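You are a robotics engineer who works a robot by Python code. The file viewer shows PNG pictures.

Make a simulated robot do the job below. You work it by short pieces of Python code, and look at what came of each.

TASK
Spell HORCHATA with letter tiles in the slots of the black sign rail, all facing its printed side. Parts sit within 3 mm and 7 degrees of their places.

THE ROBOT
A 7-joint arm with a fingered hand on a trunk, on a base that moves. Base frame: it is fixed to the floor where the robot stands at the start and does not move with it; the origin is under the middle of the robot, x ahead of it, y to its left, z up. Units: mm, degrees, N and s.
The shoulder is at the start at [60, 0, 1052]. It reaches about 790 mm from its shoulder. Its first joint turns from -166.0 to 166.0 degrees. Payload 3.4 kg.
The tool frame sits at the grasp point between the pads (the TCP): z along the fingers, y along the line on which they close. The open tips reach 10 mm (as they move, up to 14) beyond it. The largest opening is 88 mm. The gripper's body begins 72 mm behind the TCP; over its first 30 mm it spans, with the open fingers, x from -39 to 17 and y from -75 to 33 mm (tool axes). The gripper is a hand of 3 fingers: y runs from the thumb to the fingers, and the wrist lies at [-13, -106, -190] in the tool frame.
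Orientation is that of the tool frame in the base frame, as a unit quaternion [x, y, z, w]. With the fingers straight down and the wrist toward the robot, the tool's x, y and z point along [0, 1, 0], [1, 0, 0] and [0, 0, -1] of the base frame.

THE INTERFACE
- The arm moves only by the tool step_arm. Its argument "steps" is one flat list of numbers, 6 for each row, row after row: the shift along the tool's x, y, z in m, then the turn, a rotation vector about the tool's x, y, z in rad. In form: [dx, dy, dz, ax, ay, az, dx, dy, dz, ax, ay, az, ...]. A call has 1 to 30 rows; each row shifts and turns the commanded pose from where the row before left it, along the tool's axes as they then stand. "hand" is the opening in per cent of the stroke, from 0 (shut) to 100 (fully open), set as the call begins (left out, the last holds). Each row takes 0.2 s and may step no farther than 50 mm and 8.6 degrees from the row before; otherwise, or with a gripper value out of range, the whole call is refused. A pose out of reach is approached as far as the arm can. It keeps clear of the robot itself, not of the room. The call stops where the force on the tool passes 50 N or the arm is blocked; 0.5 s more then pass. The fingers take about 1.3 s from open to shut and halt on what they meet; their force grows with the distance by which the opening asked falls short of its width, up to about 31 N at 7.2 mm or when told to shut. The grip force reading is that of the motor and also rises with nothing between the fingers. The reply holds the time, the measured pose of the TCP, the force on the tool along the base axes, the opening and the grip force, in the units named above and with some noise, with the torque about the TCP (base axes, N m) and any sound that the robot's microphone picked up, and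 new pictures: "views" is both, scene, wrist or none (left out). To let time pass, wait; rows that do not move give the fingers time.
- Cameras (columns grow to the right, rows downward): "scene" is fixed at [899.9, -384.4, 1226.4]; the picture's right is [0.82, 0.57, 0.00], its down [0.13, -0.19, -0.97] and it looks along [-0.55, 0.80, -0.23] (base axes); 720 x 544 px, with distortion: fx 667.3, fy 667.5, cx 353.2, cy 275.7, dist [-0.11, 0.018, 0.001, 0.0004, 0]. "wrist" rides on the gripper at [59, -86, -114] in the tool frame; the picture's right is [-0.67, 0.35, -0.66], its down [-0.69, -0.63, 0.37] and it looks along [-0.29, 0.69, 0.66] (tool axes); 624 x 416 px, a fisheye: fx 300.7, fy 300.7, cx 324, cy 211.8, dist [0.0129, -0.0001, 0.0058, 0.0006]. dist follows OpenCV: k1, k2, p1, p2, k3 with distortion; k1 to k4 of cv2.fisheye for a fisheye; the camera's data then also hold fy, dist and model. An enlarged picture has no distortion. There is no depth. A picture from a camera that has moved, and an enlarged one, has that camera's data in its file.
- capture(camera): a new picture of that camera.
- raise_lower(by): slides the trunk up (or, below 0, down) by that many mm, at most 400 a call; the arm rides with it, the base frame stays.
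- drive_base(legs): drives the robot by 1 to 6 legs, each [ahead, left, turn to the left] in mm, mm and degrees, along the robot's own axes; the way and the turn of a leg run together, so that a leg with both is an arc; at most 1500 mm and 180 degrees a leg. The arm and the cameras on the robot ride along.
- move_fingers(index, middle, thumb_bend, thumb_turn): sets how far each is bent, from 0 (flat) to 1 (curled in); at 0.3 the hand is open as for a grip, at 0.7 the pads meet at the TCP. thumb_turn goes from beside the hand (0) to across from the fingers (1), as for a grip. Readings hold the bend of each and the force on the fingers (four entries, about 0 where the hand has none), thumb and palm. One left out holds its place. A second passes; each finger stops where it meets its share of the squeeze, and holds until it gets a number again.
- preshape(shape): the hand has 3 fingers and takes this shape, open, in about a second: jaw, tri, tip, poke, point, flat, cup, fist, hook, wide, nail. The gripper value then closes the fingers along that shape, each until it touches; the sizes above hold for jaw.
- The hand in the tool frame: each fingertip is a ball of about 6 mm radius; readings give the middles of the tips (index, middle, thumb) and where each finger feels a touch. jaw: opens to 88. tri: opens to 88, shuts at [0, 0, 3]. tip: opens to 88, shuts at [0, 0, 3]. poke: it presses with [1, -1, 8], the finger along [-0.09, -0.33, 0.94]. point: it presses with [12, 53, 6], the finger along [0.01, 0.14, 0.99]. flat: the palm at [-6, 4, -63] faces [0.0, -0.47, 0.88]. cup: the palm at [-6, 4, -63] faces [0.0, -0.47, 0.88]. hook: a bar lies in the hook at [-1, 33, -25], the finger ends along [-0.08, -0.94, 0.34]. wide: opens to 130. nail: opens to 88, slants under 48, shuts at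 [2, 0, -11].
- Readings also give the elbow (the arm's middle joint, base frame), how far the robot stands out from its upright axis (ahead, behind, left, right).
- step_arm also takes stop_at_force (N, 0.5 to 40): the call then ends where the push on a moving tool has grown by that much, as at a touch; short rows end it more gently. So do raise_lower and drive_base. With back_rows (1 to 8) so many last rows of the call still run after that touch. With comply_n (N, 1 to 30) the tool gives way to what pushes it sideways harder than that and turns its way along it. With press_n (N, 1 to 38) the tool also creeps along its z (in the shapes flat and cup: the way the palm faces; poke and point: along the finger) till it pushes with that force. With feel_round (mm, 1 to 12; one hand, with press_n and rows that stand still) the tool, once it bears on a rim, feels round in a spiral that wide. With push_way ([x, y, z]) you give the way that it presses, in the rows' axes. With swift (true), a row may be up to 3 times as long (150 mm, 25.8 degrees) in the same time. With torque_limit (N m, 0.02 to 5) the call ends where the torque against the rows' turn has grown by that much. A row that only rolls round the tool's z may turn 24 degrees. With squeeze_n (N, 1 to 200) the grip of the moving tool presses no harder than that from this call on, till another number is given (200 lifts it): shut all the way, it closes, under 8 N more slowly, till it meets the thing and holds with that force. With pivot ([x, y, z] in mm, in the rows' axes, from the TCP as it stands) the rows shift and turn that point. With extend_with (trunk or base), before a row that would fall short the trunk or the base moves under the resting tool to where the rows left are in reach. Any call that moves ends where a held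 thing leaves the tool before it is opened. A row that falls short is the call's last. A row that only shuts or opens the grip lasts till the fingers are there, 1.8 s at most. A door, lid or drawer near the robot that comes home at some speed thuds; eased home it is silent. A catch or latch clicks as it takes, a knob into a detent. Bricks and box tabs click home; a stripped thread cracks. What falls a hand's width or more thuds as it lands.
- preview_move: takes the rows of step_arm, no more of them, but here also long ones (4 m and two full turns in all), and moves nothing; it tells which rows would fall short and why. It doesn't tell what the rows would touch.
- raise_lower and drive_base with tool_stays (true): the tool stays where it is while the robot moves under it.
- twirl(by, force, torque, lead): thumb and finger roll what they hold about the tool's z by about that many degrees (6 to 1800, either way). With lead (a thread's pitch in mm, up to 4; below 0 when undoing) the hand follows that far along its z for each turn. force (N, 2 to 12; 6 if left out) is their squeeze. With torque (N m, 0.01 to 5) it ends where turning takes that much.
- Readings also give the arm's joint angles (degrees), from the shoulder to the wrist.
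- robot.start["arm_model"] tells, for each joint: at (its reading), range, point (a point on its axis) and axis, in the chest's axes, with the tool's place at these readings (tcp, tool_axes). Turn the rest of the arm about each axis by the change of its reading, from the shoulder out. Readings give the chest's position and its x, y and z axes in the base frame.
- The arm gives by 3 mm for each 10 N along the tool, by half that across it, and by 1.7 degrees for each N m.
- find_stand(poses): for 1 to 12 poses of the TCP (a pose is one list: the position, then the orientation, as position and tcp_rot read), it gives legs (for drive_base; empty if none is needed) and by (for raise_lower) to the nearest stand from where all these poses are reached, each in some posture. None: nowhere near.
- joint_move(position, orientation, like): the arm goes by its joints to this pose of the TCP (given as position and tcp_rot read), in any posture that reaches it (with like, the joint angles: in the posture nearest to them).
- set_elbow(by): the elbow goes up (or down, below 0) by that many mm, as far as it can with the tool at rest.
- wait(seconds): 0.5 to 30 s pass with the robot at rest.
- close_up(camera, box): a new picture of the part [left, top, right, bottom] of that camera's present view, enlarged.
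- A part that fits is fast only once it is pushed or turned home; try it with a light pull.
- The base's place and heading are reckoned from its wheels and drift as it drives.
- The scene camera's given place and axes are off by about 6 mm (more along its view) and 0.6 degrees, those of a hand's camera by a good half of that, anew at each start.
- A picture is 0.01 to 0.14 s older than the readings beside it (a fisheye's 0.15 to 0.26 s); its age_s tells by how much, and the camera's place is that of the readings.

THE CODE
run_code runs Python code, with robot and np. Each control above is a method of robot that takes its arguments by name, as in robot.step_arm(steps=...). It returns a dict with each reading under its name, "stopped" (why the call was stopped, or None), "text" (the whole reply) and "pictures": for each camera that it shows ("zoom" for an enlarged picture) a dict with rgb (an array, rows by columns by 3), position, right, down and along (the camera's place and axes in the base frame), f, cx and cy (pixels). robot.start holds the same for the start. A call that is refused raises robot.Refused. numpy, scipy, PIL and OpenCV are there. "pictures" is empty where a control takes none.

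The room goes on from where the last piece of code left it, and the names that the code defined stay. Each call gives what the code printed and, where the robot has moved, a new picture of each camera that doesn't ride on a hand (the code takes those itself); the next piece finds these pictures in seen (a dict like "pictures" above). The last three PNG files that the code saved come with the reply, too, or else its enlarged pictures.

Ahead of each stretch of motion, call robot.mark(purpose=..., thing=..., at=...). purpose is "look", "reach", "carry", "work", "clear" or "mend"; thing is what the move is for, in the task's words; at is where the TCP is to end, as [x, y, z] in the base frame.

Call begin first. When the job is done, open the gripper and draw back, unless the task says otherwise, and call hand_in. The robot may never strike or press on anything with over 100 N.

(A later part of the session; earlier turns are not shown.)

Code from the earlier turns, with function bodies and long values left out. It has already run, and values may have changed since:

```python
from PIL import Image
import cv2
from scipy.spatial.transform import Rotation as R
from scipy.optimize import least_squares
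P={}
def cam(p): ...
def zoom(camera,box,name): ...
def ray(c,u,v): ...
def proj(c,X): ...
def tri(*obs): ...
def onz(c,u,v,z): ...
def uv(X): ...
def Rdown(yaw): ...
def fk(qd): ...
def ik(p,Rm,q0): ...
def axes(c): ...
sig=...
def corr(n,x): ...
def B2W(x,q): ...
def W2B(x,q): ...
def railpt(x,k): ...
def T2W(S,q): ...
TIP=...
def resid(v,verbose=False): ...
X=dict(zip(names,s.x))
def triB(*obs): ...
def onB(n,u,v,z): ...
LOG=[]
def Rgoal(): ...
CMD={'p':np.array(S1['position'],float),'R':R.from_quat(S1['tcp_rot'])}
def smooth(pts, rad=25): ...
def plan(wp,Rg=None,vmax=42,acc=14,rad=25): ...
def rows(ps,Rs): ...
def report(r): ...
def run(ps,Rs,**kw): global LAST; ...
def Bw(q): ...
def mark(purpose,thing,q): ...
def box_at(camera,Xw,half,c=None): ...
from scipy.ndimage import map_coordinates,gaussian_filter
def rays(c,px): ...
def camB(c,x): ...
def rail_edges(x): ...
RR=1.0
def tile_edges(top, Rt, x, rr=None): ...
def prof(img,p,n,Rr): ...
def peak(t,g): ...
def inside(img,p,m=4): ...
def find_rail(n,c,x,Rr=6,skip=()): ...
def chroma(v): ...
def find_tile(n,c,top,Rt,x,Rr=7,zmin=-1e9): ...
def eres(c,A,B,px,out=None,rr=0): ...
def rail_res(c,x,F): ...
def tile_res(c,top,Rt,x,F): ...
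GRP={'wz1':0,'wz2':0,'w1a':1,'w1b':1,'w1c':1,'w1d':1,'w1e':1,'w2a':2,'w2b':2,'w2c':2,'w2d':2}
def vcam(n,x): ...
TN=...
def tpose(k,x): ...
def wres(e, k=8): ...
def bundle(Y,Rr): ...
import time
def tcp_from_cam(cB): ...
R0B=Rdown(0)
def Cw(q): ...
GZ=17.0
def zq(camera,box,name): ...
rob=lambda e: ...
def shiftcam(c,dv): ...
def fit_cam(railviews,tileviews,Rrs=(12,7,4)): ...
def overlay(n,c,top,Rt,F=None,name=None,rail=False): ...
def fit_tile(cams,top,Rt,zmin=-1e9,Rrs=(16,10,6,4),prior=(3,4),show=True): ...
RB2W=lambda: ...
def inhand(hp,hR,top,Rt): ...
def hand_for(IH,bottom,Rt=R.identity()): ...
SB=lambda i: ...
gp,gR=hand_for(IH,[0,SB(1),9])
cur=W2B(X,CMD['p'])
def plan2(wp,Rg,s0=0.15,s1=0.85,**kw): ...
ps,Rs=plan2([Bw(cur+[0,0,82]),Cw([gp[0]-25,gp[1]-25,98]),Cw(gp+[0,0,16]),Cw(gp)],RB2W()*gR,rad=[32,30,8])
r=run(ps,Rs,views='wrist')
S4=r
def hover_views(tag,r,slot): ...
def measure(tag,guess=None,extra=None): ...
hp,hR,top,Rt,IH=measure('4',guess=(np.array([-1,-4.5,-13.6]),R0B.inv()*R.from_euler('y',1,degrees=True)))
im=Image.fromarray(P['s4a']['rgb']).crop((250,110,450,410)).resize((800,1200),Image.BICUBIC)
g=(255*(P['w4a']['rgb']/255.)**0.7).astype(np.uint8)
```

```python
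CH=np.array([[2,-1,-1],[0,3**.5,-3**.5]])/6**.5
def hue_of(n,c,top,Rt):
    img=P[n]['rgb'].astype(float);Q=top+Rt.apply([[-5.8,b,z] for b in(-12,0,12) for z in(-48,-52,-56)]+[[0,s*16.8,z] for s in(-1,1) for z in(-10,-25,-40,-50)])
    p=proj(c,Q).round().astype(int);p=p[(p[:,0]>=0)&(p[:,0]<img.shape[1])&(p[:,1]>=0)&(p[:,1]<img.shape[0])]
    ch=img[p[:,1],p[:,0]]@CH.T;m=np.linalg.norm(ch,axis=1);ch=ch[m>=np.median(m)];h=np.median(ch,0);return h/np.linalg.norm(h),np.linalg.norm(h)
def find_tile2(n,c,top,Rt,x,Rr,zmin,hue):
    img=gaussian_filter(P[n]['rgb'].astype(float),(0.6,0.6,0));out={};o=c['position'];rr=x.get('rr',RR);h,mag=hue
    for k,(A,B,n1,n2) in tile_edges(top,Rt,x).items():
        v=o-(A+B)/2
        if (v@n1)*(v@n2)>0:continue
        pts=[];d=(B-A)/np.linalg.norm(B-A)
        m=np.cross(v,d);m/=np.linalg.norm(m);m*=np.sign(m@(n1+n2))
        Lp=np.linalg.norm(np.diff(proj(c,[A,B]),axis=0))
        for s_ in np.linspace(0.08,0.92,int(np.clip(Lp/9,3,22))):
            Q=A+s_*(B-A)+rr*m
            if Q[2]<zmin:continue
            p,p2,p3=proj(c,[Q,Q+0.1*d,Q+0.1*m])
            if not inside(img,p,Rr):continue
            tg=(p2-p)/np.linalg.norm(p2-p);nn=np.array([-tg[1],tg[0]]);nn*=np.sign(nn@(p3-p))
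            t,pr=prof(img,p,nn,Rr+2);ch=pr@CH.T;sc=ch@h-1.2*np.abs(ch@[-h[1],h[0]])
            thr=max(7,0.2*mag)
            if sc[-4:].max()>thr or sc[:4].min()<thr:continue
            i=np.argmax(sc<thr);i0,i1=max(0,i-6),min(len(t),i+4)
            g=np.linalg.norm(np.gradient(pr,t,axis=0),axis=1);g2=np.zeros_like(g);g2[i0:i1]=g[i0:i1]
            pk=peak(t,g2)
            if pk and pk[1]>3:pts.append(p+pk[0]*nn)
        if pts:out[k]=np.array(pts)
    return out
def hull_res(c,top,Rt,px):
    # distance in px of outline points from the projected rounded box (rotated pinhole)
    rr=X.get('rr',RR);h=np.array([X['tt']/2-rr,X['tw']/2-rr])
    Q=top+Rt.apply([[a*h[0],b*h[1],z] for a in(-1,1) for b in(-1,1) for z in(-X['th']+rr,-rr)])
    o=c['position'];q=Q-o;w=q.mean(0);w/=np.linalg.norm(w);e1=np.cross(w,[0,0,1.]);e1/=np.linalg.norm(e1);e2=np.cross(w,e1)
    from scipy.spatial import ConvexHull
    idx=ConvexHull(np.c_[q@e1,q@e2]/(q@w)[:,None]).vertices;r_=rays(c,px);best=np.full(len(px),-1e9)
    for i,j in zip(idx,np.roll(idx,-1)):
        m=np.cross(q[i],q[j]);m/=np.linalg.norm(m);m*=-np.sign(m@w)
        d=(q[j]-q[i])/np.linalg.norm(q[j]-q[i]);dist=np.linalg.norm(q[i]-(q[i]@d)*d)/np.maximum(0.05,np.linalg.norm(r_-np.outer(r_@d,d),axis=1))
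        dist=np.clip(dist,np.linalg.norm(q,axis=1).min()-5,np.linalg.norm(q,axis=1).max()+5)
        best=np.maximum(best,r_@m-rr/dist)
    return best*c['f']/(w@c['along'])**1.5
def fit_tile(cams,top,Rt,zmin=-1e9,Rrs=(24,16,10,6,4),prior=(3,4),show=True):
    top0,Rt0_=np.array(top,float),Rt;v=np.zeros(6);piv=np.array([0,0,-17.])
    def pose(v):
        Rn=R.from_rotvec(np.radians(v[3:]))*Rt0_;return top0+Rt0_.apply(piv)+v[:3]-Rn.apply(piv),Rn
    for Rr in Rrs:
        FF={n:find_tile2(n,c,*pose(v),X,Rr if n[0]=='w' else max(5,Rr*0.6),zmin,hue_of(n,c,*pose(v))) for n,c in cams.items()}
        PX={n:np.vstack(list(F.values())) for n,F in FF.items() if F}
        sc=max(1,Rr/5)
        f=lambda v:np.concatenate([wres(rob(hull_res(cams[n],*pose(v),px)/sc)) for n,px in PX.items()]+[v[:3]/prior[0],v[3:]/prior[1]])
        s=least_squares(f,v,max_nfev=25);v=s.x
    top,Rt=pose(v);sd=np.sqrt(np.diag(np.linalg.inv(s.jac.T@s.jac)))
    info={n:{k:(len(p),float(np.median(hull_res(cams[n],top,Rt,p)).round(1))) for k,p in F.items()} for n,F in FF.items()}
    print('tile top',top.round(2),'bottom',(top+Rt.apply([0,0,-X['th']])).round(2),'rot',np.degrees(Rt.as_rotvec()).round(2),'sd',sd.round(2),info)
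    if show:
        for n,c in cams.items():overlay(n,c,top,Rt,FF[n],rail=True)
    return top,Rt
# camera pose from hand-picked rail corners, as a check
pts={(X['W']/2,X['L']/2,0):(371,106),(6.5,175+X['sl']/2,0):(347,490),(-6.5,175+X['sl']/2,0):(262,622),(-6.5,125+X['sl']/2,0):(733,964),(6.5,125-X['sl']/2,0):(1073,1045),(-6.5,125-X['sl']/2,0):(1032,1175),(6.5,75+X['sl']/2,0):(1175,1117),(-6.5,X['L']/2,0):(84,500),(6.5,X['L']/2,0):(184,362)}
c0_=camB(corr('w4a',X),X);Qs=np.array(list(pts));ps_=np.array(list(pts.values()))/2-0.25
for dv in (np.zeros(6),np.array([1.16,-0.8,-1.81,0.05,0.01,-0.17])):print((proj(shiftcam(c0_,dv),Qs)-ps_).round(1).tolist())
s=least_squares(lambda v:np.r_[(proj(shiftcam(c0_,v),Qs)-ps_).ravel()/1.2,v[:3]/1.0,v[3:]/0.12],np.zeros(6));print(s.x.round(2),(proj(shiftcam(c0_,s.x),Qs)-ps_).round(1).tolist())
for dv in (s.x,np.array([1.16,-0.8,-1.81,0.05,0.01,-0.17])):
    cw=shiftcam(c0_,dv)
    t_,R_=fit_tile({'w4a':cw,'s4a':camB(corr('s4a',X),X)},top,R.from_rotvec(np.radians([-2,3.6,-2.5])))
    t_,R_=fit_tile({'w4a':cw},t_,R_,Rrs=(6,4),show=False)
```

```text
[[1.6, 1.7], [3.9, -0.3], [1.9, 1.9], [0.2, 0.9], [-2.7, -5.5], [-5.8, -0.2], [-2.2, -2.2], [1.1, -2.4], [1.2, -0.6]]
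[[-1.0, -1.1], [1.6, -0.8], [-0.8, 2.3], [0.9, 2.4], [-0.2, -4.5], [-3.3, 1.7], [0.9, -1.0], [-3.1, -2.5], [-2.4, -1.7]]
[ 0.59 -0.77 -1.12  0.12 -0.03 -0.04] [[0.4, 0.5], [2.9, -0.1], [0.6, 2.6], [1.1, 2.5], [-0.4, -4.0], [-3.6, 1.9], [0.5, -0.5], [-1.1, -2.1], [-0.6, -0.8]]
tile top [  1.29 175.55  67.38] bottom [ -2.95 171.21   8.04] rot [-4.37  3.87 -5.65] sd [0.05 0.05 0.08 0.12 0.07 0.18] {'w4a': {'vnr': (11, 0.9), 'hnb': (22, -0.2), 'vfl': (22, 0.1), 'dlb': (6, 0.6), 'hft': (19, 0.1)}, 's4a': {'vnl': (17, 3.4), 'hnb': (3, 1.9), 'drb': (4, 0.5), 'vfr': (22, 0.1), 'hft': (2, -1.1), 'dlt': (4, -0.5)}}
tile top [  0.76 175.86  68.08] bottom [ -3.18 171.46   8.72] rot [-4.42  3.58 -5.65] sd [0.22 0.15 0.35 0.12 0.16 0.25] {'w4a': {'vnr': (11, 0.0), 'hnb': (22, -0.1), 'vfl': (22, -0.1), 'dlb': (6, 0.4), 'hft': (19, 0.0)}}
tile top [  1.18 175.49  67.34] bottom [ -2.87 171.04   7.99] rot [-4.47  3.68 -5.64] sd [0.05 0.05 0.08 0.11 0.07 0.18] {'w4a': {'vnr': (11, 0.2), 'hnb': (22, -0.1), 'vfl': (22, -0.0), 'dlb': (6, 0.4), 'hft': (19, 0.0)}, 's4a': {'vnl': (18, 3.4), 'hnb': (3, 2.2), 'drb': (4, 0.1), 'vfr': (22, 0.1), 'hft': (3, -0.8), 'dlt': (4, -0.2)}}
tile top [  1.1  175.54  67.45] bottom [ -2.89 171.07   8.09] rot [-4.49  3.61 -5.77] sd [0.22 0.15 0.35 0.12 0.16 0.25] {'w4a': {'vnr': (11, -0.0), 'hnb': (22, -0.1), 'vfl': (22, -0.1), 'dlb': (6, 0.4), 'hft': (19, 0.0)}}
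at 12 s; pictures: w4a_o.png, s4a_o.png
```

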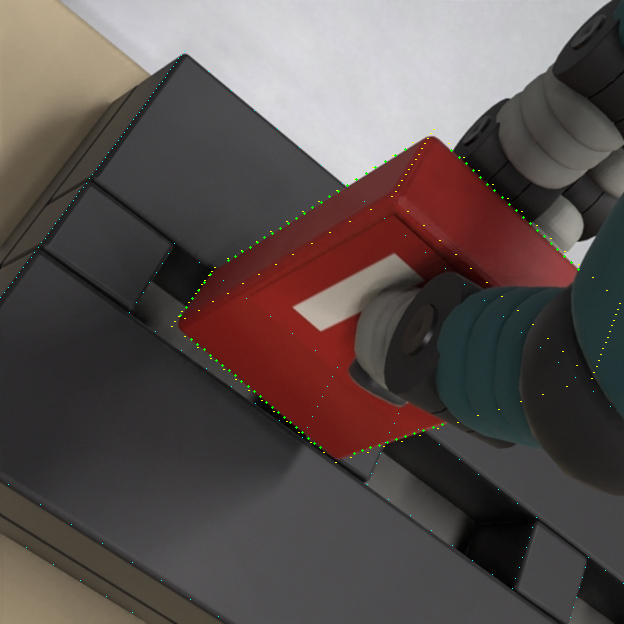

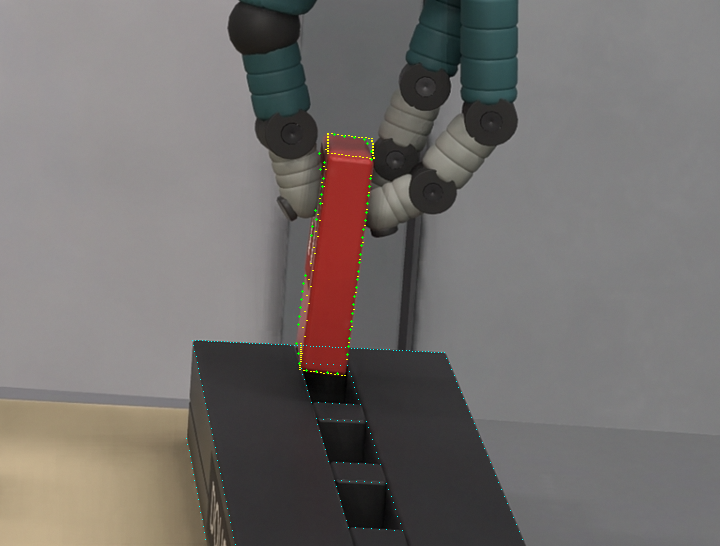

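```python
GRP.update({'w3a':3,'w3b':3,'w3c':3,'w4a':4,'w4b':4})
Y=dict(X)
for g,dv in ((3,[-0.81,0.73,-1.44,0.01,-0.09,-0.04]),(4,[1.16,-0.8,-1.81,0.05,0.01,-0.17])):
    dv=np.r_[RB2W().apply(dv[:3]),RB2W().apply(dv[3:])]
    for i in range(6):Y[f'v{g}_{i}']=dv[i];sig[f'v{g}_{i}']=0.7 if i<3 else 0.1
Y.update(tt=12,tw=34,th=60,rr=1.5,rb=0.5)
for i,v in enumerate(list(top)+[-4.4,3.6,-5.2]):Y[f'k{i}']=v
for k,(a,b) in TN.items():Y[k+'_a']=-200 if a<-150 else -125;Y[k+'_b']=round(b/80)*80.;Y[k+'_y']=0
def rail_edges2(x):
    # axis of the edge's rounding, and the two faces' normals
    W,L,H,sw,sl,p,r=x['W']/2,x['L']/2,x['Hr'],x['sw']/2,x['sl']/2,x['pit'],x['rb'];E={}
    ex,ey,ez=np.eye(3)
    E['far']=([W,-L,0],[W,L,0],ex,ez);E['nb']=([-W,-L,-H],[-W,L,-H],-ex,-ez);E['nt']=([-W,-L,0],[-W,L,0],-ex,ez)
    E['lt']=([-W,L,0],[W,L,0],ey,ez);E['rt']=([-W,-L,0],[W,-L,0],-ey,ez);E['rb']=([-W,-L,-H],[W,-L,-H],-ey,-ez)
    for i in range(1,9):
        b=(4.5-i)*p
        E[f'{i}n']=([-sw,b-sl,0],[-sw,b+sl,0],ex,ez);E[f'{i}f']=([sw,b-sl,0],[sw,b+sl,0],-ex,ez)
        E[f'{i}r']=([-sw,b-sl,0],[sw,b-sl,0],ey,ez);E[f'{i}l']=([-sw,b+sl,0],[sw,b+sl,0],-ey,ez)
    return {k:(np.array(a)-r*(n1+n2),np.array(b)-r*(n1+n2),n1,n2) for k,(a,b,n1,n2) in E.items()}
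def is_sil(c,e):
    v=c['position']-(e[0]+e[1])/2;return (v@e[2])*(v@e[3])<0
def rail_res(c,x,F):
    E=rail_edges2(x);out=[]
    for k,px in F.items():
        A,B,n1,n2=E[k]
        if k.endswith('_') :continue
        if is_sil(c,E[k]):out.append(eres(c,A,B,px,n1+n2,x['rb']))
        else:
            sh=x['rb']*(n1+n2)/2**.5;out.append(0.4*eres(c,A+sh,B+sh,px))
    return np.concatenate(out) if out else np.zeros(0)
def find_rail(n,c,x,Rr=6,skip=()):
    img=gaussian_filter(P[n]['rgb'].astype(float),(0.6,0.6,0));out={};o=c['position']
    for k,e in rail_edges2(x).items():
        A,B,n1,n2=e;v=o-(A+B)/2
        if k in skip or k[0] in skip or (v@n1<0 and v@n2<0):continue
        d=(B-A)/np.linalg.norm(B-A);sil=is_sil(c,e);m=np.cross(v,d);m/=np.linalg.norm(m);m*=np.sign(m@(n1+n2))
        if k in('nt',) or (k in('lt','rt') and not sil):continue
        sh=x['rb']*(m if sil else (n1+n2)/2**.5)
        N=140 if k in('far','nb') else 14 if k in('lt','rt','rb') else 10 if k[1] in 'nf' else 5
        pts=[]
        for s_ in np.linspace(0.15,0.85,N) if N<12 else np.linspace(0.02,0.98,N):
            Q=A+s_*(B-A)+sh
            if (Q-o)@c['along']<20:continue
            p,p2=proj(c,[Q,Q+0.1*d])
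            if not inside(img,p,Rr):continue
            tg=(p2-p)/np.linalg.norm(p2-p);nn=np.array([-tg[1],tg[0]])
            t,pr=prof(img,p,nn,Rr);sat=pr.max(1)-pr.min(1);lum=pr.mean(1)
            if lum.min()>85:continue
            if not k[0].isdigit():
                if lum.max()<90 or sat[np.argmin(lum)]>22 or (sat/(pr.max(1)+1)).max()>0.42:continue
            elif sat.max()>14 or lum.max()>100:continue
            pk=peak(t,np.abs(np.gradient(lum,t)))
            if pk and pk[1]>2.5:pts.append(p+pk[0]*nn)
        if pts:out[k]=np.array(pts)
    return out
def hull_res(c,top,Rt,px,x=None):
    x=x or X
    rr=x['rr'];h=np.array([x['tt']/2-rr,x['tw']/2-rr])
    Q=top+Rt.apply([[a*h[0],b*h[1],z] for a in(-1,1) for b in(-1,1) for z in(-x['th']+rr,-rr)])
    o=c['position'];q=Q-o;w=q.mean(0);w/=np.linalg.norm(w);e1=np.array([w[1],-w[0],0.]);e1/=np.linalg.norm(e1);e2=np.cross(w,e1)
    idx=cv2.convexHull((np.c_[q@e1,q@e2]/(q@w)[:,None]*1000).astype(np.float32),returnPoints=False).ravel()
    r_=rays(c,px);qi,qj=q[idx],q[np.roll(idx,-1)];m=np.cross(qi,qj);m/=np.linalg.norm(m,axis=1)[:,None];m*=-np.sign(m@w)[:,None]
    d=qj-qi;d/=np.linalg.norm(d,axis=1)[:,None];perp=np.linalg.norm(qi-(qi*d).sum(1)[:,None]*d,axis=1)
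    dist=perp/np.sqrt(np.maximum(0.003,1-(r_@d.T)**2));nq=np.linalg.norm(q,axis=1);dist=np.clip(dist,nq.min()-5,nq.max()+5)
    return (r_@m.T-rr/dist).max(1)*c['f']/(w@c['along'])**1.5
RV=['w1a','w1b','w2b','w2c','wz2','sz4','sz5','w3b','w4a','w4b','s4a']
TV={'wz1':['O','H2','C'],'w1c':['T','R','A1','N'],'w1d':['O','H2','H1'],'w2a':['H1'],'w2d':['E','A2'],'w3c':['E'],'w3b':['A2'],'sz3':['C','H2'],'s2a':['C','H1','O','A2','R'],'w4a':['K'],'s4a':['K']}
def tp(k,x): return (np.array([x['k0'],x['k1'],x['k2']]),R.from_rotvec(np.radians([x['k3'],x['k4'],x['k5']]))) if k=='K' else tpose(k,x)
def bundle(Y,Rr):
    FR={n:find_rail(n,vcam(n,Y),Y,Rr) for n in RV};FT={}
    for n,ks in TV.items():
        for k in ks:
            c=vcam(n,Y);F=find_tile2(n,c,*tp(k,Y),Y,Rr+1,-12,hue_of(n,c,*tp(k,Y)))
            if F:FT[n,k]=np.vstack(list(F.values()))
    keys=[k for k in Y if k!='pit' and k.split('_')[0] not in TN]
    def f(v):
        x=dict(Y);x.update(zip(keys,v));C={n:vcam(n,x) for n in set(RV)|set(TV)};out=[]
        for n,F in FR.items():out.append(wres(rob(rail_res(C[n],x,F))))
        for (n,k),px in FT.items():out.append(wres(rob(hull_res(C[n],*tp(k,x),px,x))))
        for n,S,q,px,s in TIP:out.append((proj(corr(n,x),T2W(S,q))[0]-px)/s)
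        out.append([x[k]/s for k,s in sig.items()]+[(x['rb']-0.6)/0.3])
        return np.concatenate(out)
    s=least_squares(f,[Y[k] for k in keys],max_nfev=10);Z=dict(Y);Z.update(zip(keys,s.x))
    return Z,FR,FT,dict(zip(keys,np.sqrt(np.diag(np.linalg.inv(s.jac.T@s.jac)))))
t0=time.time();Y,FR,FT,SD=bundle(Y,6);Y,FR,FT,SD=bundle(Y,4);print(time.time()-t0)
print({k:(round(float(v),2),round(float(SD[k]),2)) for k,v in Y.items() if k in SD})
for n,F in FR.items():e=rail_res(vcam(n,Y),Y,F);print(n,len(e),np.median(abs(e)).round(2),end='; ')
for (n,k),px in FT.items():e=hull_res(vcam(n,Y),*tp(k,Y),px,Y);print(n,k,len(e),np.median(e).round(2),np.median(abs(e)).round(2),end='; ')
for n in('w4a','s4a'):
    c=vcam(n,Y);print('\n',n,{k:(len(p),float(np.median(rail_res(c,Y,{k:p})).round(1))) for k,p in FR[n].items()})
    F=find_tile2(n,c,*tp('K',Y),Y,6,-12,hue_of(n,c,*tp('K',Y)));print({k:(len(p),float(np.median(hull_res(c,*tp('K',Y),p,Y)).round(1))) for k,p in F.items()})
```

```text
70.62672114372253
{'bx': (626.15, 0.56), 'by': (450.27, 0.49), 'bz': (900.66, 0.44), 'byaw': (26.05, 0.11), 'W': (69.63, 0.1), 'L': (419.55, 0.26), 'Hr': (29.73, 0.16), 'sw': (12.96, 0.11), 'sl': (35.32, 0.14), 's_tx': (0.67, 1.72), 's_ty': (-0.41, 0.54), 's_tz': (-9.97, 0.58), 's_rx': (-0.09, 0.02), 's_ry': (-0.87, 0.11), 's_rz': (-0.38, 0.04), 'h_tx': (0.22, 0.36), 'h_ty': (-1.16, 0.4), 'h_tz': (-0.13, 0.62), 'h_rx': (0.45, 0.09), 'h_ry': (0.25, 0.07), 'h_rz': (0.22, 0.09), 'd_x': (0.93, 1.05), 'd_y': (-3.55, 1.01), 'd_r': (0.15, 0.1), 'tt': (12.26, 0.04), 'tw': (34.0, 0.07), 'th': (59.95, 0.14), 'v0_0': (0.01, 0.5), 'v0_1': (-0.06, 0.5), 'v0_2': (-0.09, 0.43), 'v0_3': (-0.01, 0.06), 'v0_4': (0.02, 0.05), 'v0_5': (0.01, 0.08), 'v1_0': (0.47, 0.33), 'v1_1': (-0.34, 0.34), 'v1_2': (-0.05, 0.3),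 'v1_3': (-0.01, 0.05), 'v1_4': (-0.05, 0.05), 'v1_5': (0.01, 0.05), 'v2_0': (-0.23, 0.32), 'v2_1': (0.36, 0.31), 'v2_2': (0.94, 0.29), 'v2_3': (0.02, 0.05), 'v2_4': (0.02, 0.05), 'v2_5': (0.06, 0.05), 'v3_0': (-1.03, 0.38), 'v3_1': (0.08, 0.35), 'v3_2': (-0.42, 0.34), 'v3_3': (0.02, 0.06), 'v3_4': (0.0, 0.06), 'v3_5': (-0.01, 0.06), 'v4_0': (0.53, 0.57), 'v4_1': (0.1, 0.4), 'v4_2': (-1.16, 0.36), 'v4_3': (0.03, 0.07), 'v4_4': (-0.02, 0.08), 'v4_5': (-0.1, 0.06), 'rr': (2.1, 0.12), 'rb': (0.51, 0.22), 'k0': (0.84, 0.11), 'k1': (175.56, 0.17), 'k2': (67.65, 0.17), 'k3': (-4.49, 0.14), 'k4': (3.59, 0.12), 'k5': (-5.49, 0.19)}
w1a 228 0.18; w1b 221 0.29; w2b 210 0.2; w2c 162 0.1; wz2 190 0.11; sz4 162 0.13; sz5 376 0.2; w3b 173 0.24; w4a 68 0.26; w4b 151 0.16; s4a 165 0.15; wz1 H2 31 0.04 0.08; wz1 C 31 0.03 0.07; w1c T 23 -0.19 0.21; w1c R 22 0.15 0.17; w1c A1 21 -0.21 0.21; w1c N 19 0.04 0.14; w1d H2 24 -0.01 0.05; w1d H1 5 0.4 0.4; w2a H1 43 0.14 0.19; w2d A2 41 -0.36 0.36; w3b A2 53 -0.13 0.15; sz3 C 28 0.05 0.23; sz3 H2 40 0.37 0.54; s2a C 17 0.07 0.24; s2a H1 19 0.05 0.19; s2a O 36 -0.09 0.35; s2a A2 4 0.06 0.15; s2a R 12 3.64 3.64; w4a K 77 0.02 0.11; s4a K 56 0.05 0.68; 
 w4a {'far': (11, 0.1), 'nb': (10, 0.2), '1n': (10, -0.8), '1f': (1, 0.2), '1l': (5, 0.4), '2n': (10, -0.6), '2f': (9, 0.3), '2r': (3, 0.7), '2l': (2, 0.2), '3f': (2, 0.3), '3l': (5, -0.2)}
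{'vnr': (10, 0.4), 'hnb': (21, -0.2), 'vfl': (22, 0.1), 'dlb': (5, 0.1), 'hft': (19, -0.0)}

 s4a {'far': (51, 0.1), 'nb': (26, -0.1), 'lt': (10, 0.0), '1n': (8, 0.2), '1f': (7, 0.5), '1r': (5, 0.2), '2n': (10, 0.1), '2f': (10, -0.3), '2r': (5, 0.3), '2l': (5, 0.9), '3n': (10, 0.1), '3f': (8, -0.1), '3r': (5, 0.3), '3l': (5, 0.9)}
{'vnl': (22, 1.4), 'hnb': (3, 1.6), 'drb': (3, 2.0), 'vfr': (22, -0.0), 'hft': (3, -0.6), 'dlt': (3, -1.7)}
at 12 s; pictures: none, as the robot has not moved
```

```python
X.update(Y);X['tt']=12.15;X['rr']=2.0
STAND={k:tpose(k,X) for k in TN if k!='H1'}
def fit_cam(railviews,tileviews,Rrs=(12,7,4)):
    dv=np.zeros(6);base={n:camB(corr(n,X),X) for n in list(railviews)+list(tileviews)}
    for Rr in Rrs:
        FR={n:find_rail(n,shiftcam(base[n],dv),X,Rr if n[-1]=='a' else max(4,Rr*0.7)) for n in railviews};FT={}
        for n,ks in tileviews.items():
            for k in ks:
                c=shiftcam(base[n],dv)
                try:F=find_tile2(n,c,*STAND[k],X,Rr+1,STAND[k][0][2]-38,hue_of(n,c,*STAND[k]))
                except Exception:F=None
                if F:FT[n,k]=np.vstack(list(F.values()))
        sc=max(1,Rr/6)
        def f(v):
            out=[wres(rob(rail_res(shiftcam(base[n],v),X,F)/sc)) for n,F in FR.items()]
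            out+=[wres(rob(hull_res(shiftcam(base[n],v),*STAND[k],px)/sc)) for (n,k),px in FT.items()]
            return np.concatenate(out+[v[:3]/1.0,v[3:]/0.12])
        s=least_squares(f,dv,max_nfev=20);dv=s.x
    info={n:(len(e),float(np.median(abs(e)).round(2))) for n,F in FR.items() for e in [rail_res(shiftcam(base[n],dv),X,F)] if len(e)}
    info.update({n+k:(len(e),float(np.median(abs(e)).round(2))) for (n,k),px in FT.items() for e in [hull_res(shiftcam(base[n],dv),*STAND[k],px)]})
    print('cam dv',dv.round(2),'sd',np.sqrt(np.diag(np.linalg.inv(s.jac.T@s.jac))).round(2),info)
    return dv
hp,hR=tcp_from_cam(vcam('w4a',X));top,Rt=tp('K',X);IH=inhand(hp,hR,top,Rt)
print(hp.round(2),W2B(X,CMD['p']).round(2),W2B(X,S4['position']).round(2))
def cmd_for(bottom,Rtg=R.identity()):
    # commanded pose that takes the held tile's foot to 'bottom', relative to the last measurement
    gp,gR=hand_for(IH,bottom,Rtg)
    return Bw(MCMD[0]+gp-hp),RB2W()*(gR*hR.inv()*MCMD[1]),gp
def snap():
    global MCMD
    MCMD=(W2B(X,CMD['p']),RB2W().inv()*CMD['R'])
snap()
p1,R1,gp=cmd_for([0,175,2.5]);print(gp.round(2))
mark('carry','letter tile H',gp)
rv=(CMD['R'].inv()*R1).as_rotvec();p0=CMD['p']
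ps=[p0+(p1-p0)*np.array([k,k,kz]) for k,kz in((0.35,0.15),(0.8,0.55),(1,1))];Rs=[CMD['R']*R.from_rotvec(rv*k) for k in(0.35,0.8,1)]
r=run(ps,Rs,views='wrist');hover_views('5',r,1)
hp,hR,top,Rt,IH=measure('5');snap()
```

```text
[  6.25 175.16  53.88] [  4.71 173.57  53.51] [  5.27 175.77  53.04]
[  6.23 176.22  49.07]
t 12.7 stop None | meas B [  4.2 176.7  50.3] cmd B [  4.7 174.6  48.7] rot err [-0.6   4.02 -2.46] | F [-1.3 -0.7  0.3] w 2.7 grip 14.0
   tips [[2.6, 5.4, 4.1], [-9.0, 7.2, 3.0], [-2.1, -13.1, 3.0]] ff [11.9, 3.1, 0.1, 0.0, 15.1, 0.1] q [-19.4, 42.8, -5.5, 68.7, -2.6, 31.1, 16.6] chest z 1051.2
    ['touch: [[3.3, 2.3, 4.1], [-9.2, 2.9, 3.2], [-2.0, -9.8, 3.0]]', "joints allow a turn about the tool's z of: [50.0, -60.0]"]
cam dv [ 0.2   0.45  0.96 -0.06  0.12 -0.3 ] sd [0.34 0.34 0.26 0.09 0.09 0.06] {'w5a': (59, 0.46), 'w5b': (149, 0.32)}
hand by camera [  4.84 175.71  51.22] [-0.47  3.96 -2.14] cmd-hand [-0.15 -1.08 -2.51]
tile top [ -0.69 173.44  63.72] bottom [ -1.64 175.5    3.81] rot [2.01 0.81 5.37] sd [0.06 0.05 0.1  0.12 0.08 0.17] {'w5a': {'vnr': (9, 0.5), 'hnb': (20, -0.1), 'vfl': (22, 0.0), 'dlb': (5, 0.2), 'hft': (20, 0.2)}, 's5a': {'vnl': (13, 0.0), 'hnb': (4, 1.5), 'drb': (3, 1.6), 'vfr': (22, -0.0), 'hft': (4, -2.2), 'dlt': (3, -2.8)}}
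in hand [ -1.19  -5.5  -12.66] [-1.91  1.43  3.18]
at 13 s; pictures: scene, w5a_o.png, s5a_o.png
```

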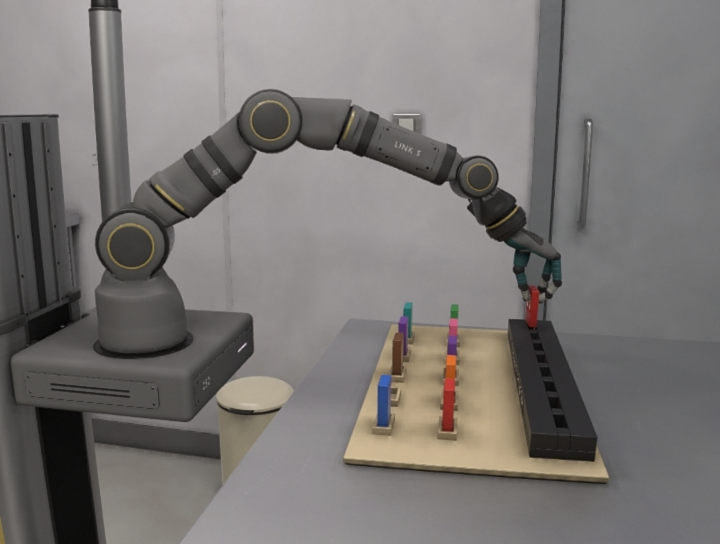

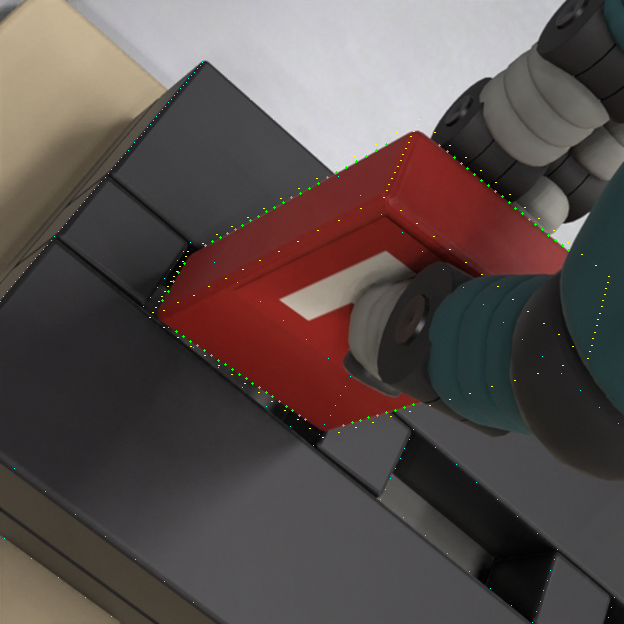

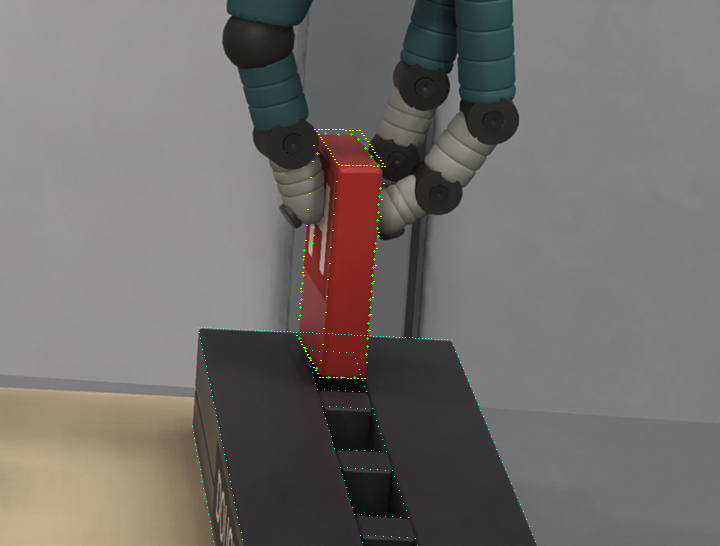

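```python
rr_=robot.capture(camera='wrist');print(rr_['text'],rr_['taken'],cam(rr_['pictures']['wrist']))
r5=dict(LAST);r5['pictures']=rr_['pictures']
hover_views('6',r5,1)
hp,hR,top,Rt,IH=measure('6');snap()
print(np.abs(P['w6a']['rgb'].astype(int)-P['w5a']['rgb']).mean(),np.abs(P['s6a']['rgb'].astype(int)-P['s5a']['rgb']).mean())
for c,l in LOG:print(l['t'],l['bend'],l['torque'],l.get('touch'))
Image.fromarray(np.hstack([P['w4a']['rgb'],P['w6a']['rgb']])).save('cmp.png')
```

```text
taken  {'position': array([ 452.5,  613.6, 1067.9]), 'right': array([ 0.641 , -0.4658,  0.61  ]), 'down': array([-0.2359, -0.8758, -0.4209]), 'along': array([ 0.7304,  0.1258, -0.6713]), 'f': 300.7, 'cx': 324.0, 'cy': 211.8, 'fy': 300.7, 'dist': array([ 0.0129, -0.0001,  0.0058,  0.0006]), 'model': 'fisheye', 'age_s': 0.244}
cam dv [ 0.16  0.46  1.15 -0.07  0.16 -0.26] sd [0.34 0.34 0.3  0.09 0.1  0.06] {'w6a': (51, 0.64), 'w6b': (150, 0.29)}
hand by camera [  4.76 175.77  51.36] [-0.43  3.96 -2.18] cmd-hand [-0.08 -1.14 -2.65]
tile top [ -0.63 173.45  63.7 ] bottom [ -1.67 175.52   3.79] rot [2.02 0.91 5.37] sd [0.07 0.05 0.1  0.12 0.08 0.17] {'w6a': {'vnr': (9, 0.6), 'hnb': (20, -0.1), 'vfl': (22, 0.1), 'dlb': (5, 0.2), 'hft': (20, 0.3)}, 's6a': {'vnl': (13, -0.0), 'hnb': (4, 1.3), 'drb': (3, 1.6), 'vfr': (22, -0.1), 'hft': (4, -2.3), 'dlt': (3, -2.8)}}
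in hand [ -1.25  -5.37 -12.5 ] [-1.9   1.48  3.15]
7.0191751246438745 0.7999711708045041
4.5 [0.54, 0.54, 0.54, 1.0] [0.01, 0.02, -0.01] None
5.8 [0.54, 0.54, 0.54, 1.0] [0.0, 0.02, 0.0] None
7.7 [0.67, 0.69, 0.64, 1.0] [0.07, -0.04, -0.02] [[7.0, 1.9, 5.4], [-9.7, 3.5, 3.3], [0.2, -9.2, 2.1]]
11.7 [0.67, 0.7, 0.64, 1.0] [0.0, -0.01, -0.02] [[1.9, 1.8, 4.0], [-9.6, 1.7, 2.9], [-0.7, -9.0, 3.0]]
12.7 [0.68, 0.69, 0.64, 1.0] [0.04, 0.02, -0.02] [[3.3, 2.3, 4.1], [-9.2, 2.9, 3.2], [-2.0, -9.8, 3.0]]
at 13 s; pictures: w6a_o.png, s6a_o.png, cmp.png
```

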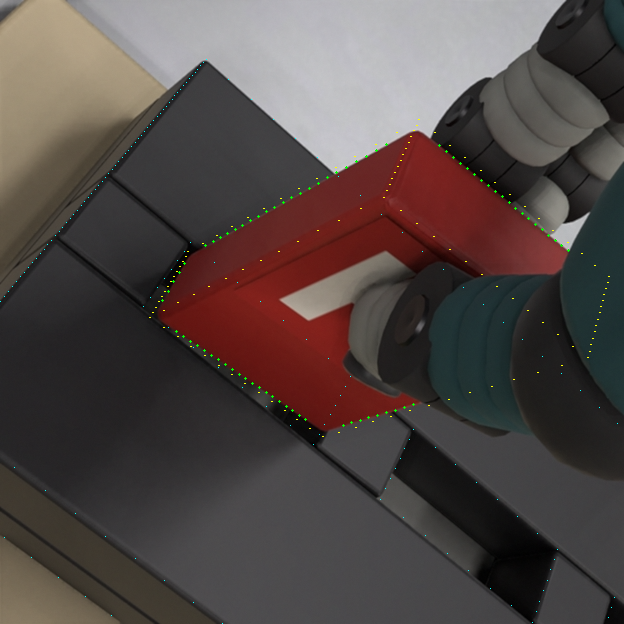

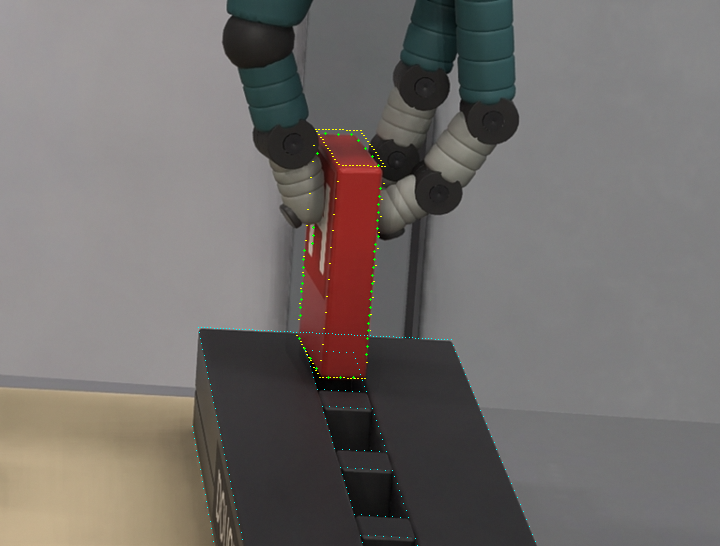

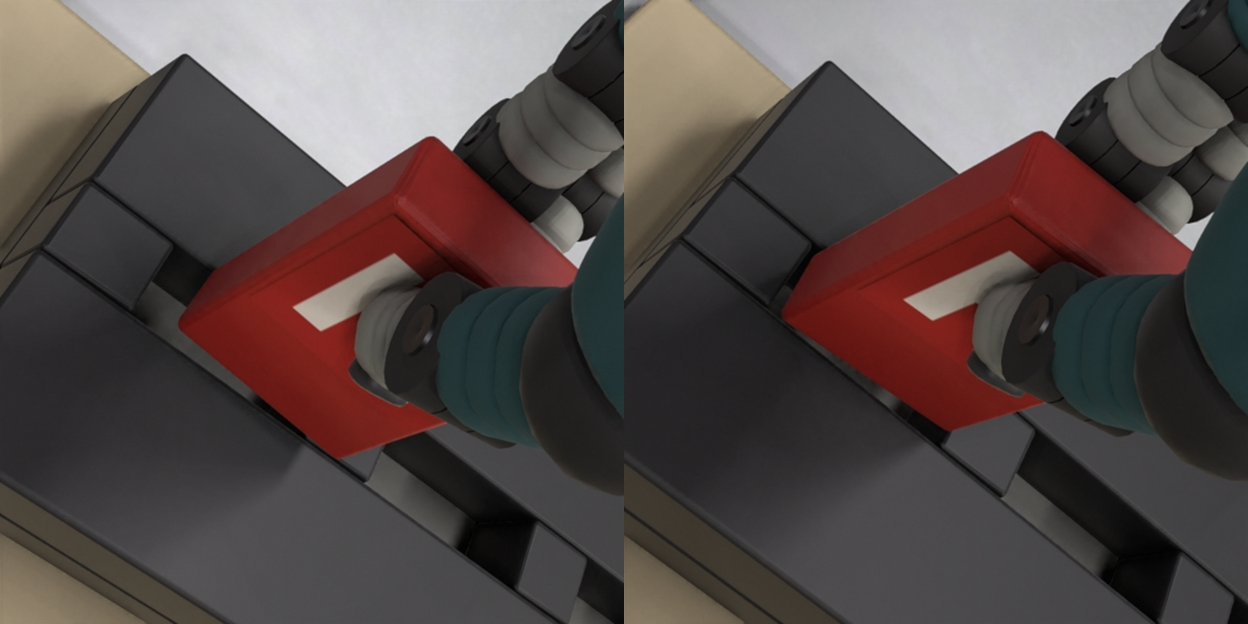

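```python
r=robot.wait(seconds=1.0);report(r);print(r['bend'])
hover_views('7',r,1)
hp,hR,top,Rt,IH=measure('7');snap()
```

```text
t 13.7 stop None | meas B [  4.1 176.8  50.1] cmd B [  4.7 174.6  48.7] rot err [-0.6   4.02 -2.46] | F [-0.  -0.1 -0.5] w 2.6 grip 13.9
   tips [[2.6, 5.4, 4.1], [-9.3, 7.2, 3.8], [-0.8, -13.2, 2.5]] ff [12.2, 2.3, 0.1, 0.0, 14.4, 0.1] q [-19.4, 42.8, -5.4, 68.7, -2.6, 31.0, 16.5] chest z 1051.2
    ['mean force: [0.07, 0.36, -0.49]', 'touch: [[4.3, 2.4, 3.6], [-9.1, 2.5, 3.7], [-0.5, -9.5, 3.2]]']
[0.68, 0.69, 0.64, 1.0]
cam dv [ 0.05  0.53 -0.26 -0.02  0.08  0.02] sd [0.31 0.34 0.23 0.09 0.09 0.05] {'w7a': (47, 0.28), 'w7b': (129, 0.13)}
hand by camera [  5.03 176.41  49.89] [-0.49  4.03 -2.52] cmd-hand [-0.34 -1.78 -1.18]
tile top [ -0.87 174.38  62.77] bottom [ -1.73 176.97   2.88] rot [2.51 0.72 4.46] sd [0.06 0.05 0.08 0.12 0.08 0.16] {'w7a': {'vnr': (9, -0.1), 'hnb': (20, -0.1), 'vfl': (22, -0.0), 'dlb': (5, 0.2), 'hft': (20, 0.2)}, 's7a': {'vnl': (13, -0.3), 'hnb': (4, 0.5), 'drb': (3, 0.3), 'vfr': (21, -0.2), 'hft': (4, -0.3), 'dlt': (3, -0.9)}}
in hand [ -0.86  -5.86 -13.03] [-1.49  1.31  1.91]
at 14 s; pictures: scene, w7a_o.png, s7a_o.png
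```

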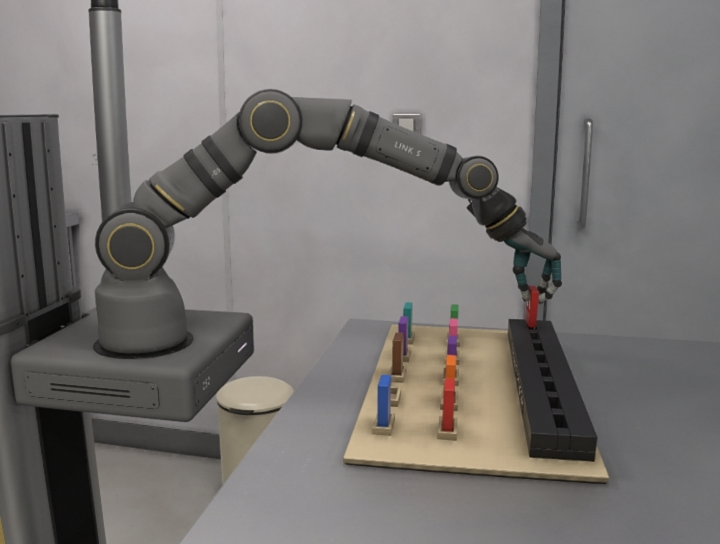

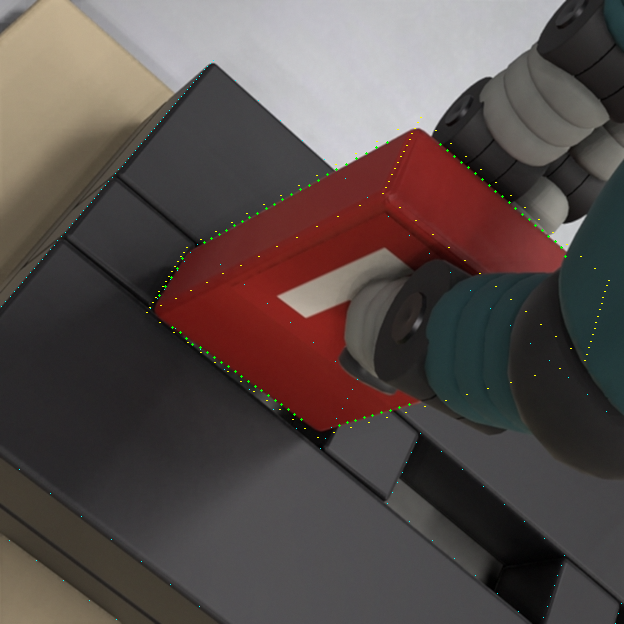

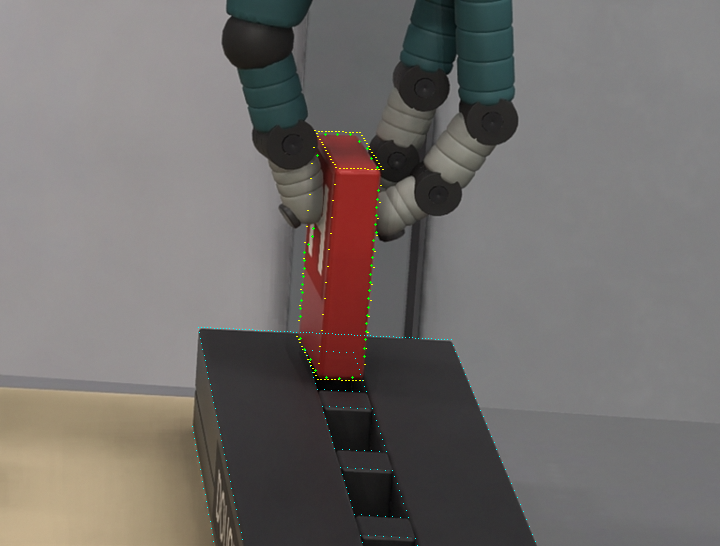

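```python
p1,R1,gp=cmd_for([-0.2,175,2.2]);p2,R2,gp2=cmd_for([-0.2,175,-19.5])
mark('carry','letter tile H',gp2)
rv=(CMD['R'].inv()*R1).as_rotvec();p0=CMD['p']
ps=[p0+(p1-p0)*k for k in(0.5,1)]+[p1+(p2-p1)*k for k in np.cumsum([1,1.5,2,3,4,4,4,2.2])/21.7];Rs=[CMD['R']*R.from_rotvec(rv*0.5)]+[R1]*9
r=run(ps,Rs,stop_at_force=4,views='wrist');print(r['text'].split('\n')[0])
hover_views('8',r,1)
hp,hR,top,Rt,IH8=measure('8')
```

```text
t 16.1 stop None | meas B [  7.  176.5  30.3] cmd B [  5.6 174.2  26.4] rot err [-1.45  1.58  1.71] | F [-0.8  0.6  1.7] w 2.6 grip 14.5
   tips [[2.6, 5.4, 4.1], [-9.3, 7.2, 3.8], [-1.2, -14.1, 3.1]] ff [12.1, 2.2, 0.0, 0.0, 15.3, 0.1] q [-25.0, 45.8, -11.7, 68.4, -5.9, 29.8, 25.2] chest z 1051.3
    ['touch: [[3.1, 1.9, 4.1], [-8.5, 2.1, 3.2], [-0.8, -10.8, 3.6]]', "joints allow a turn about the tool's z of: [50.0, -70.0]"]
t: 16.1
cam dv [-0.71  0.85  1.57  0.03  0.05 -0.11] sd [0.28 0.31 0.21 0.09 0.09 0.05] {'w8a': (42, 0.15), 'w8b': (120, 0.12)}
hand by camera [  7.94 176.24  30.29] [-1.34  1.5   1.74] cmd-hand [-2.3  -2.02 -3.9 ]
tile top [  2.27 175.39  43.15] bottom [ 4.0000e-02  1.7508e+02 -1.6760e+01] rot [-0.3   2.13 -0.53] sd [0.06 0.05 0.12 0.17 0.2  0.17] {'w8a': {'vnr': (7, 0.6), 'vfl': (19, 0.2), 'hft': (20, -0.0)}, 's8a': {'vnl': (13, -0.4), 'vfr': (18, 0.0), 'hft': (3, -1.2), 'dlt': (3, -3.2)}}
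in hand [ -0.68  -5.34 -13.01] [-1.84  3.46  1.18]
at 16 s; pictures: scene, w8a_o.png, s8a_o.png
```

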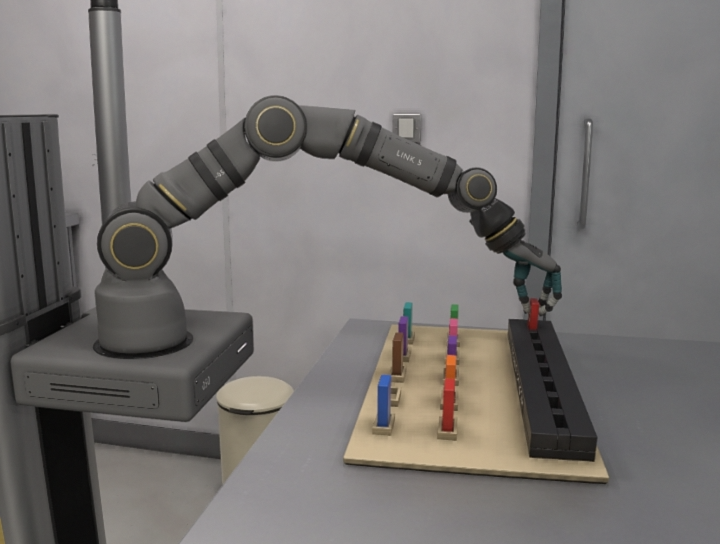

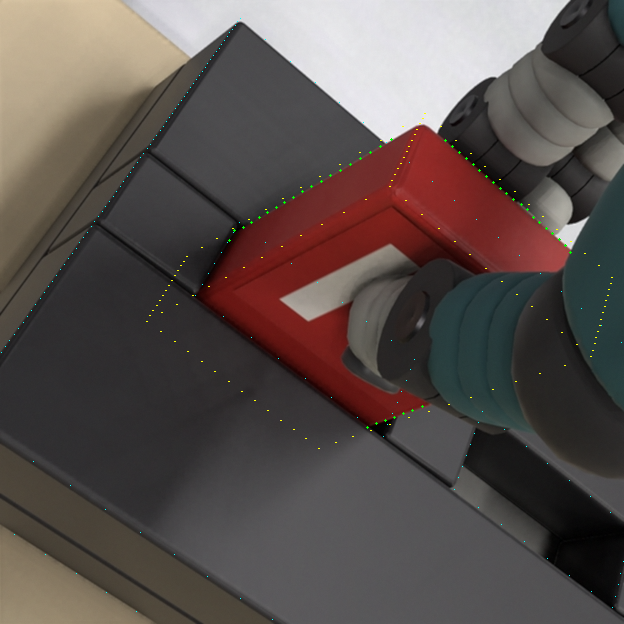

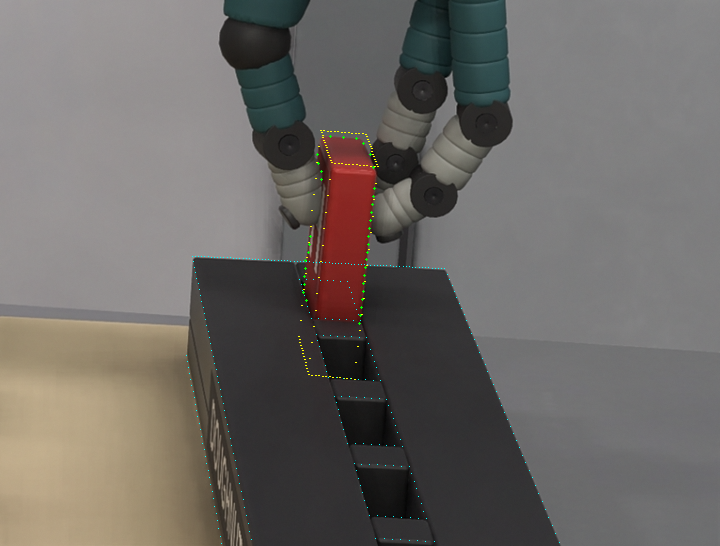

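```python
def still(n=1): return [CMD['p']]*n,[CMD['R']]*n
def release(thing):
    robot.mark(purpose='clear',thing=thing,at=[float(v) for v in LAST['position']])
    return run(*still(1),hand=38)
def reach(k,thing,off,zt=72):
    a,b=X[k+'_a']+0.5,X[k+'_b'];off=np.array(off,float);cur=W2B(X,CMD['p'])
    mark('reach',thing,[a,b,GZ])
    ps,Rs=plan2([Bw([cur[0],cur[1],zt+12]),Bw(np.array([a,b,zt])+off),Bw(np.array([a,b,GZ])+off)],Rgoal(),rad=[22,22])
    return run(ps,Rs)
def grip(sq=14):
    return run(*still(1),hand=0,squeeze_n=sq,views='wrist')
r=release('letter tile H')
zoom('scene',box_at('scene',Bw([0,175,15]),45,'s0'),'s9')
t_,R_=fit_tile({'s9':camB(corr('s9',X),X)},[0,175,42],R.identity(),zmin=3,Rrs=(10,6),prior=(0.7,1.5),show=False)
STAND['s1']=(np.array([0,175,42.]),R.identity())
r=reach('O','letter tile O',[-1.2,-1.0,-0.8])
r=grip()
P['w9']=r['pictures']['wrist']
zoom('wrist',box_at('wrist',Bw([-125,-80,8]),70,'w9'),'w9a')
zoom('scene',box_at('scene',Bw([-125,-80,15]),46,'s0'),'s9a')
```

```text
t 17.8 stop None | meas B [  8.  176.   28.5] cmd B [  5.6 174.2  26.4] rot err [-1.45  1.58  1.71] | F [ 0.4  0.3 -0.1] w 32.4 grip 0.1
   tips [[5.7, 23.1, 3.6], [-9.0, 21.8, 3.7], [-1.1, -24.6, 3.1]] ff [0.0, 0.0, 0.0, 0.0, 0.1, 0.1] q [-25.0, 45.9, -11.8, 68.5, -5.9, 29.5, 25.2] chest z 1051.2
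    ['mean force: [-0.43, 0.1, 0.82]', "joints allow a turn about the tool's z of: [50.0, -70.0]"]
s9 (546, 720, 3) {'position': array([ 899.9, -384.4, 1226.4]), 'right': array([0.824 , 0.5666, 0.    ]), 'down': array([ 0.1319, -0.1918, -0.9725]), 'along': array([-0.5511,  0.8013, -0.2328]), 'f': 3896.1, 'cx': -696.2, 'cy': 28.9, 'age_s': 0.023}
tile top [-4.0000e-02  1.7511e+02  4.2150e+01] bottom [  0.2 174.9 -17.8] rot [-0.2  -0.24 -0.29] sd [0.1  0.67 0.27 1.03 0.29 0.23] {'s9': {'vnl': (12, -0.3), 'vfr': (15, 0.0), 'hft': (3, -0.2), 'dlt': (3, 0.1)}}
t 21.6 stop None | meas B [-124.8  -79.8   14.9] cmd B [-125.7  -81.    16.2] rot err [0.   0.   0.22] | F [0.1 0.2 0.8] w 32.1 grip 0.2
   tips [[5.7, 23.1, 3.6], [-9.0, 21.8, 3.7], [-1.1, -24.6, 3.1]] ff [0.0, 0.1, 0.0, 0.1, 0.0, 0.1] q [25.0, 19.5, 10.6, 112.3, 26.9, 14.2, -40.8] chest z 1051.1
    ["joints allow a turn about the tool's z of: [160.0, -130.0]"]
t 23.0 stop None | meas B [-124.1  -79.7   14.8] cmd B [-125.7  -81.    16.2] rot err [-0.1   0.06  0.31] | F [1.2 0.7 0.4] w 2.9 grip 14.2
   tips [[4.6, 6.0, 3.5], [-8.1, 6.4, 2.8], [-0.3, -13.9, 3.0]] ff [9.5, 2.8, 0.1, 0.1, 11.4, 0.0] q [24.9, 19.5, 10.7, 112.4, 26.9, 14.1, -40.8] chest z 1051.1
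    ['mean force: [-0.14, 0.15, 0.28]', 'touch: [[4.7, 1.2, 5.3], [-9.1, 3.7, 4.1], [0.0, -9.2, 1.8]]', "joints allow a turn about the tool's z of: [160.0, -130.0]"]
w9a (624, 624, 3) {'position': array([ 446.1,  340.8, 1029.1]), 'right': array([ 0.6049, -0.4515,  0.656 ]), 'down': array([-0.2685, -0.8912, -0.3657]), 'along': array([ 0.7496,  0.0451, -0.6603]), 'f': 1217.7, 'cx': 394.5, 'cy': 20.0, 'age_s': 0.214}
s9a (546, 720, 3) {'position': array([ 899.9, -384.4, 1226.4]), 'right': array([0.824 , 0.5666, 0.    ]), 'down': array([ 0.1319, -0.1918, -0.9725]), 'along': array([-0.5511,  0.8013, -0.2328]), 'f': 3855.2, 'cx': -207.0, 'cy': -281.5, 'age_s': 0.017}
at 23 s; pictures: scene, s9.png, w9a.png, s9a.png
```

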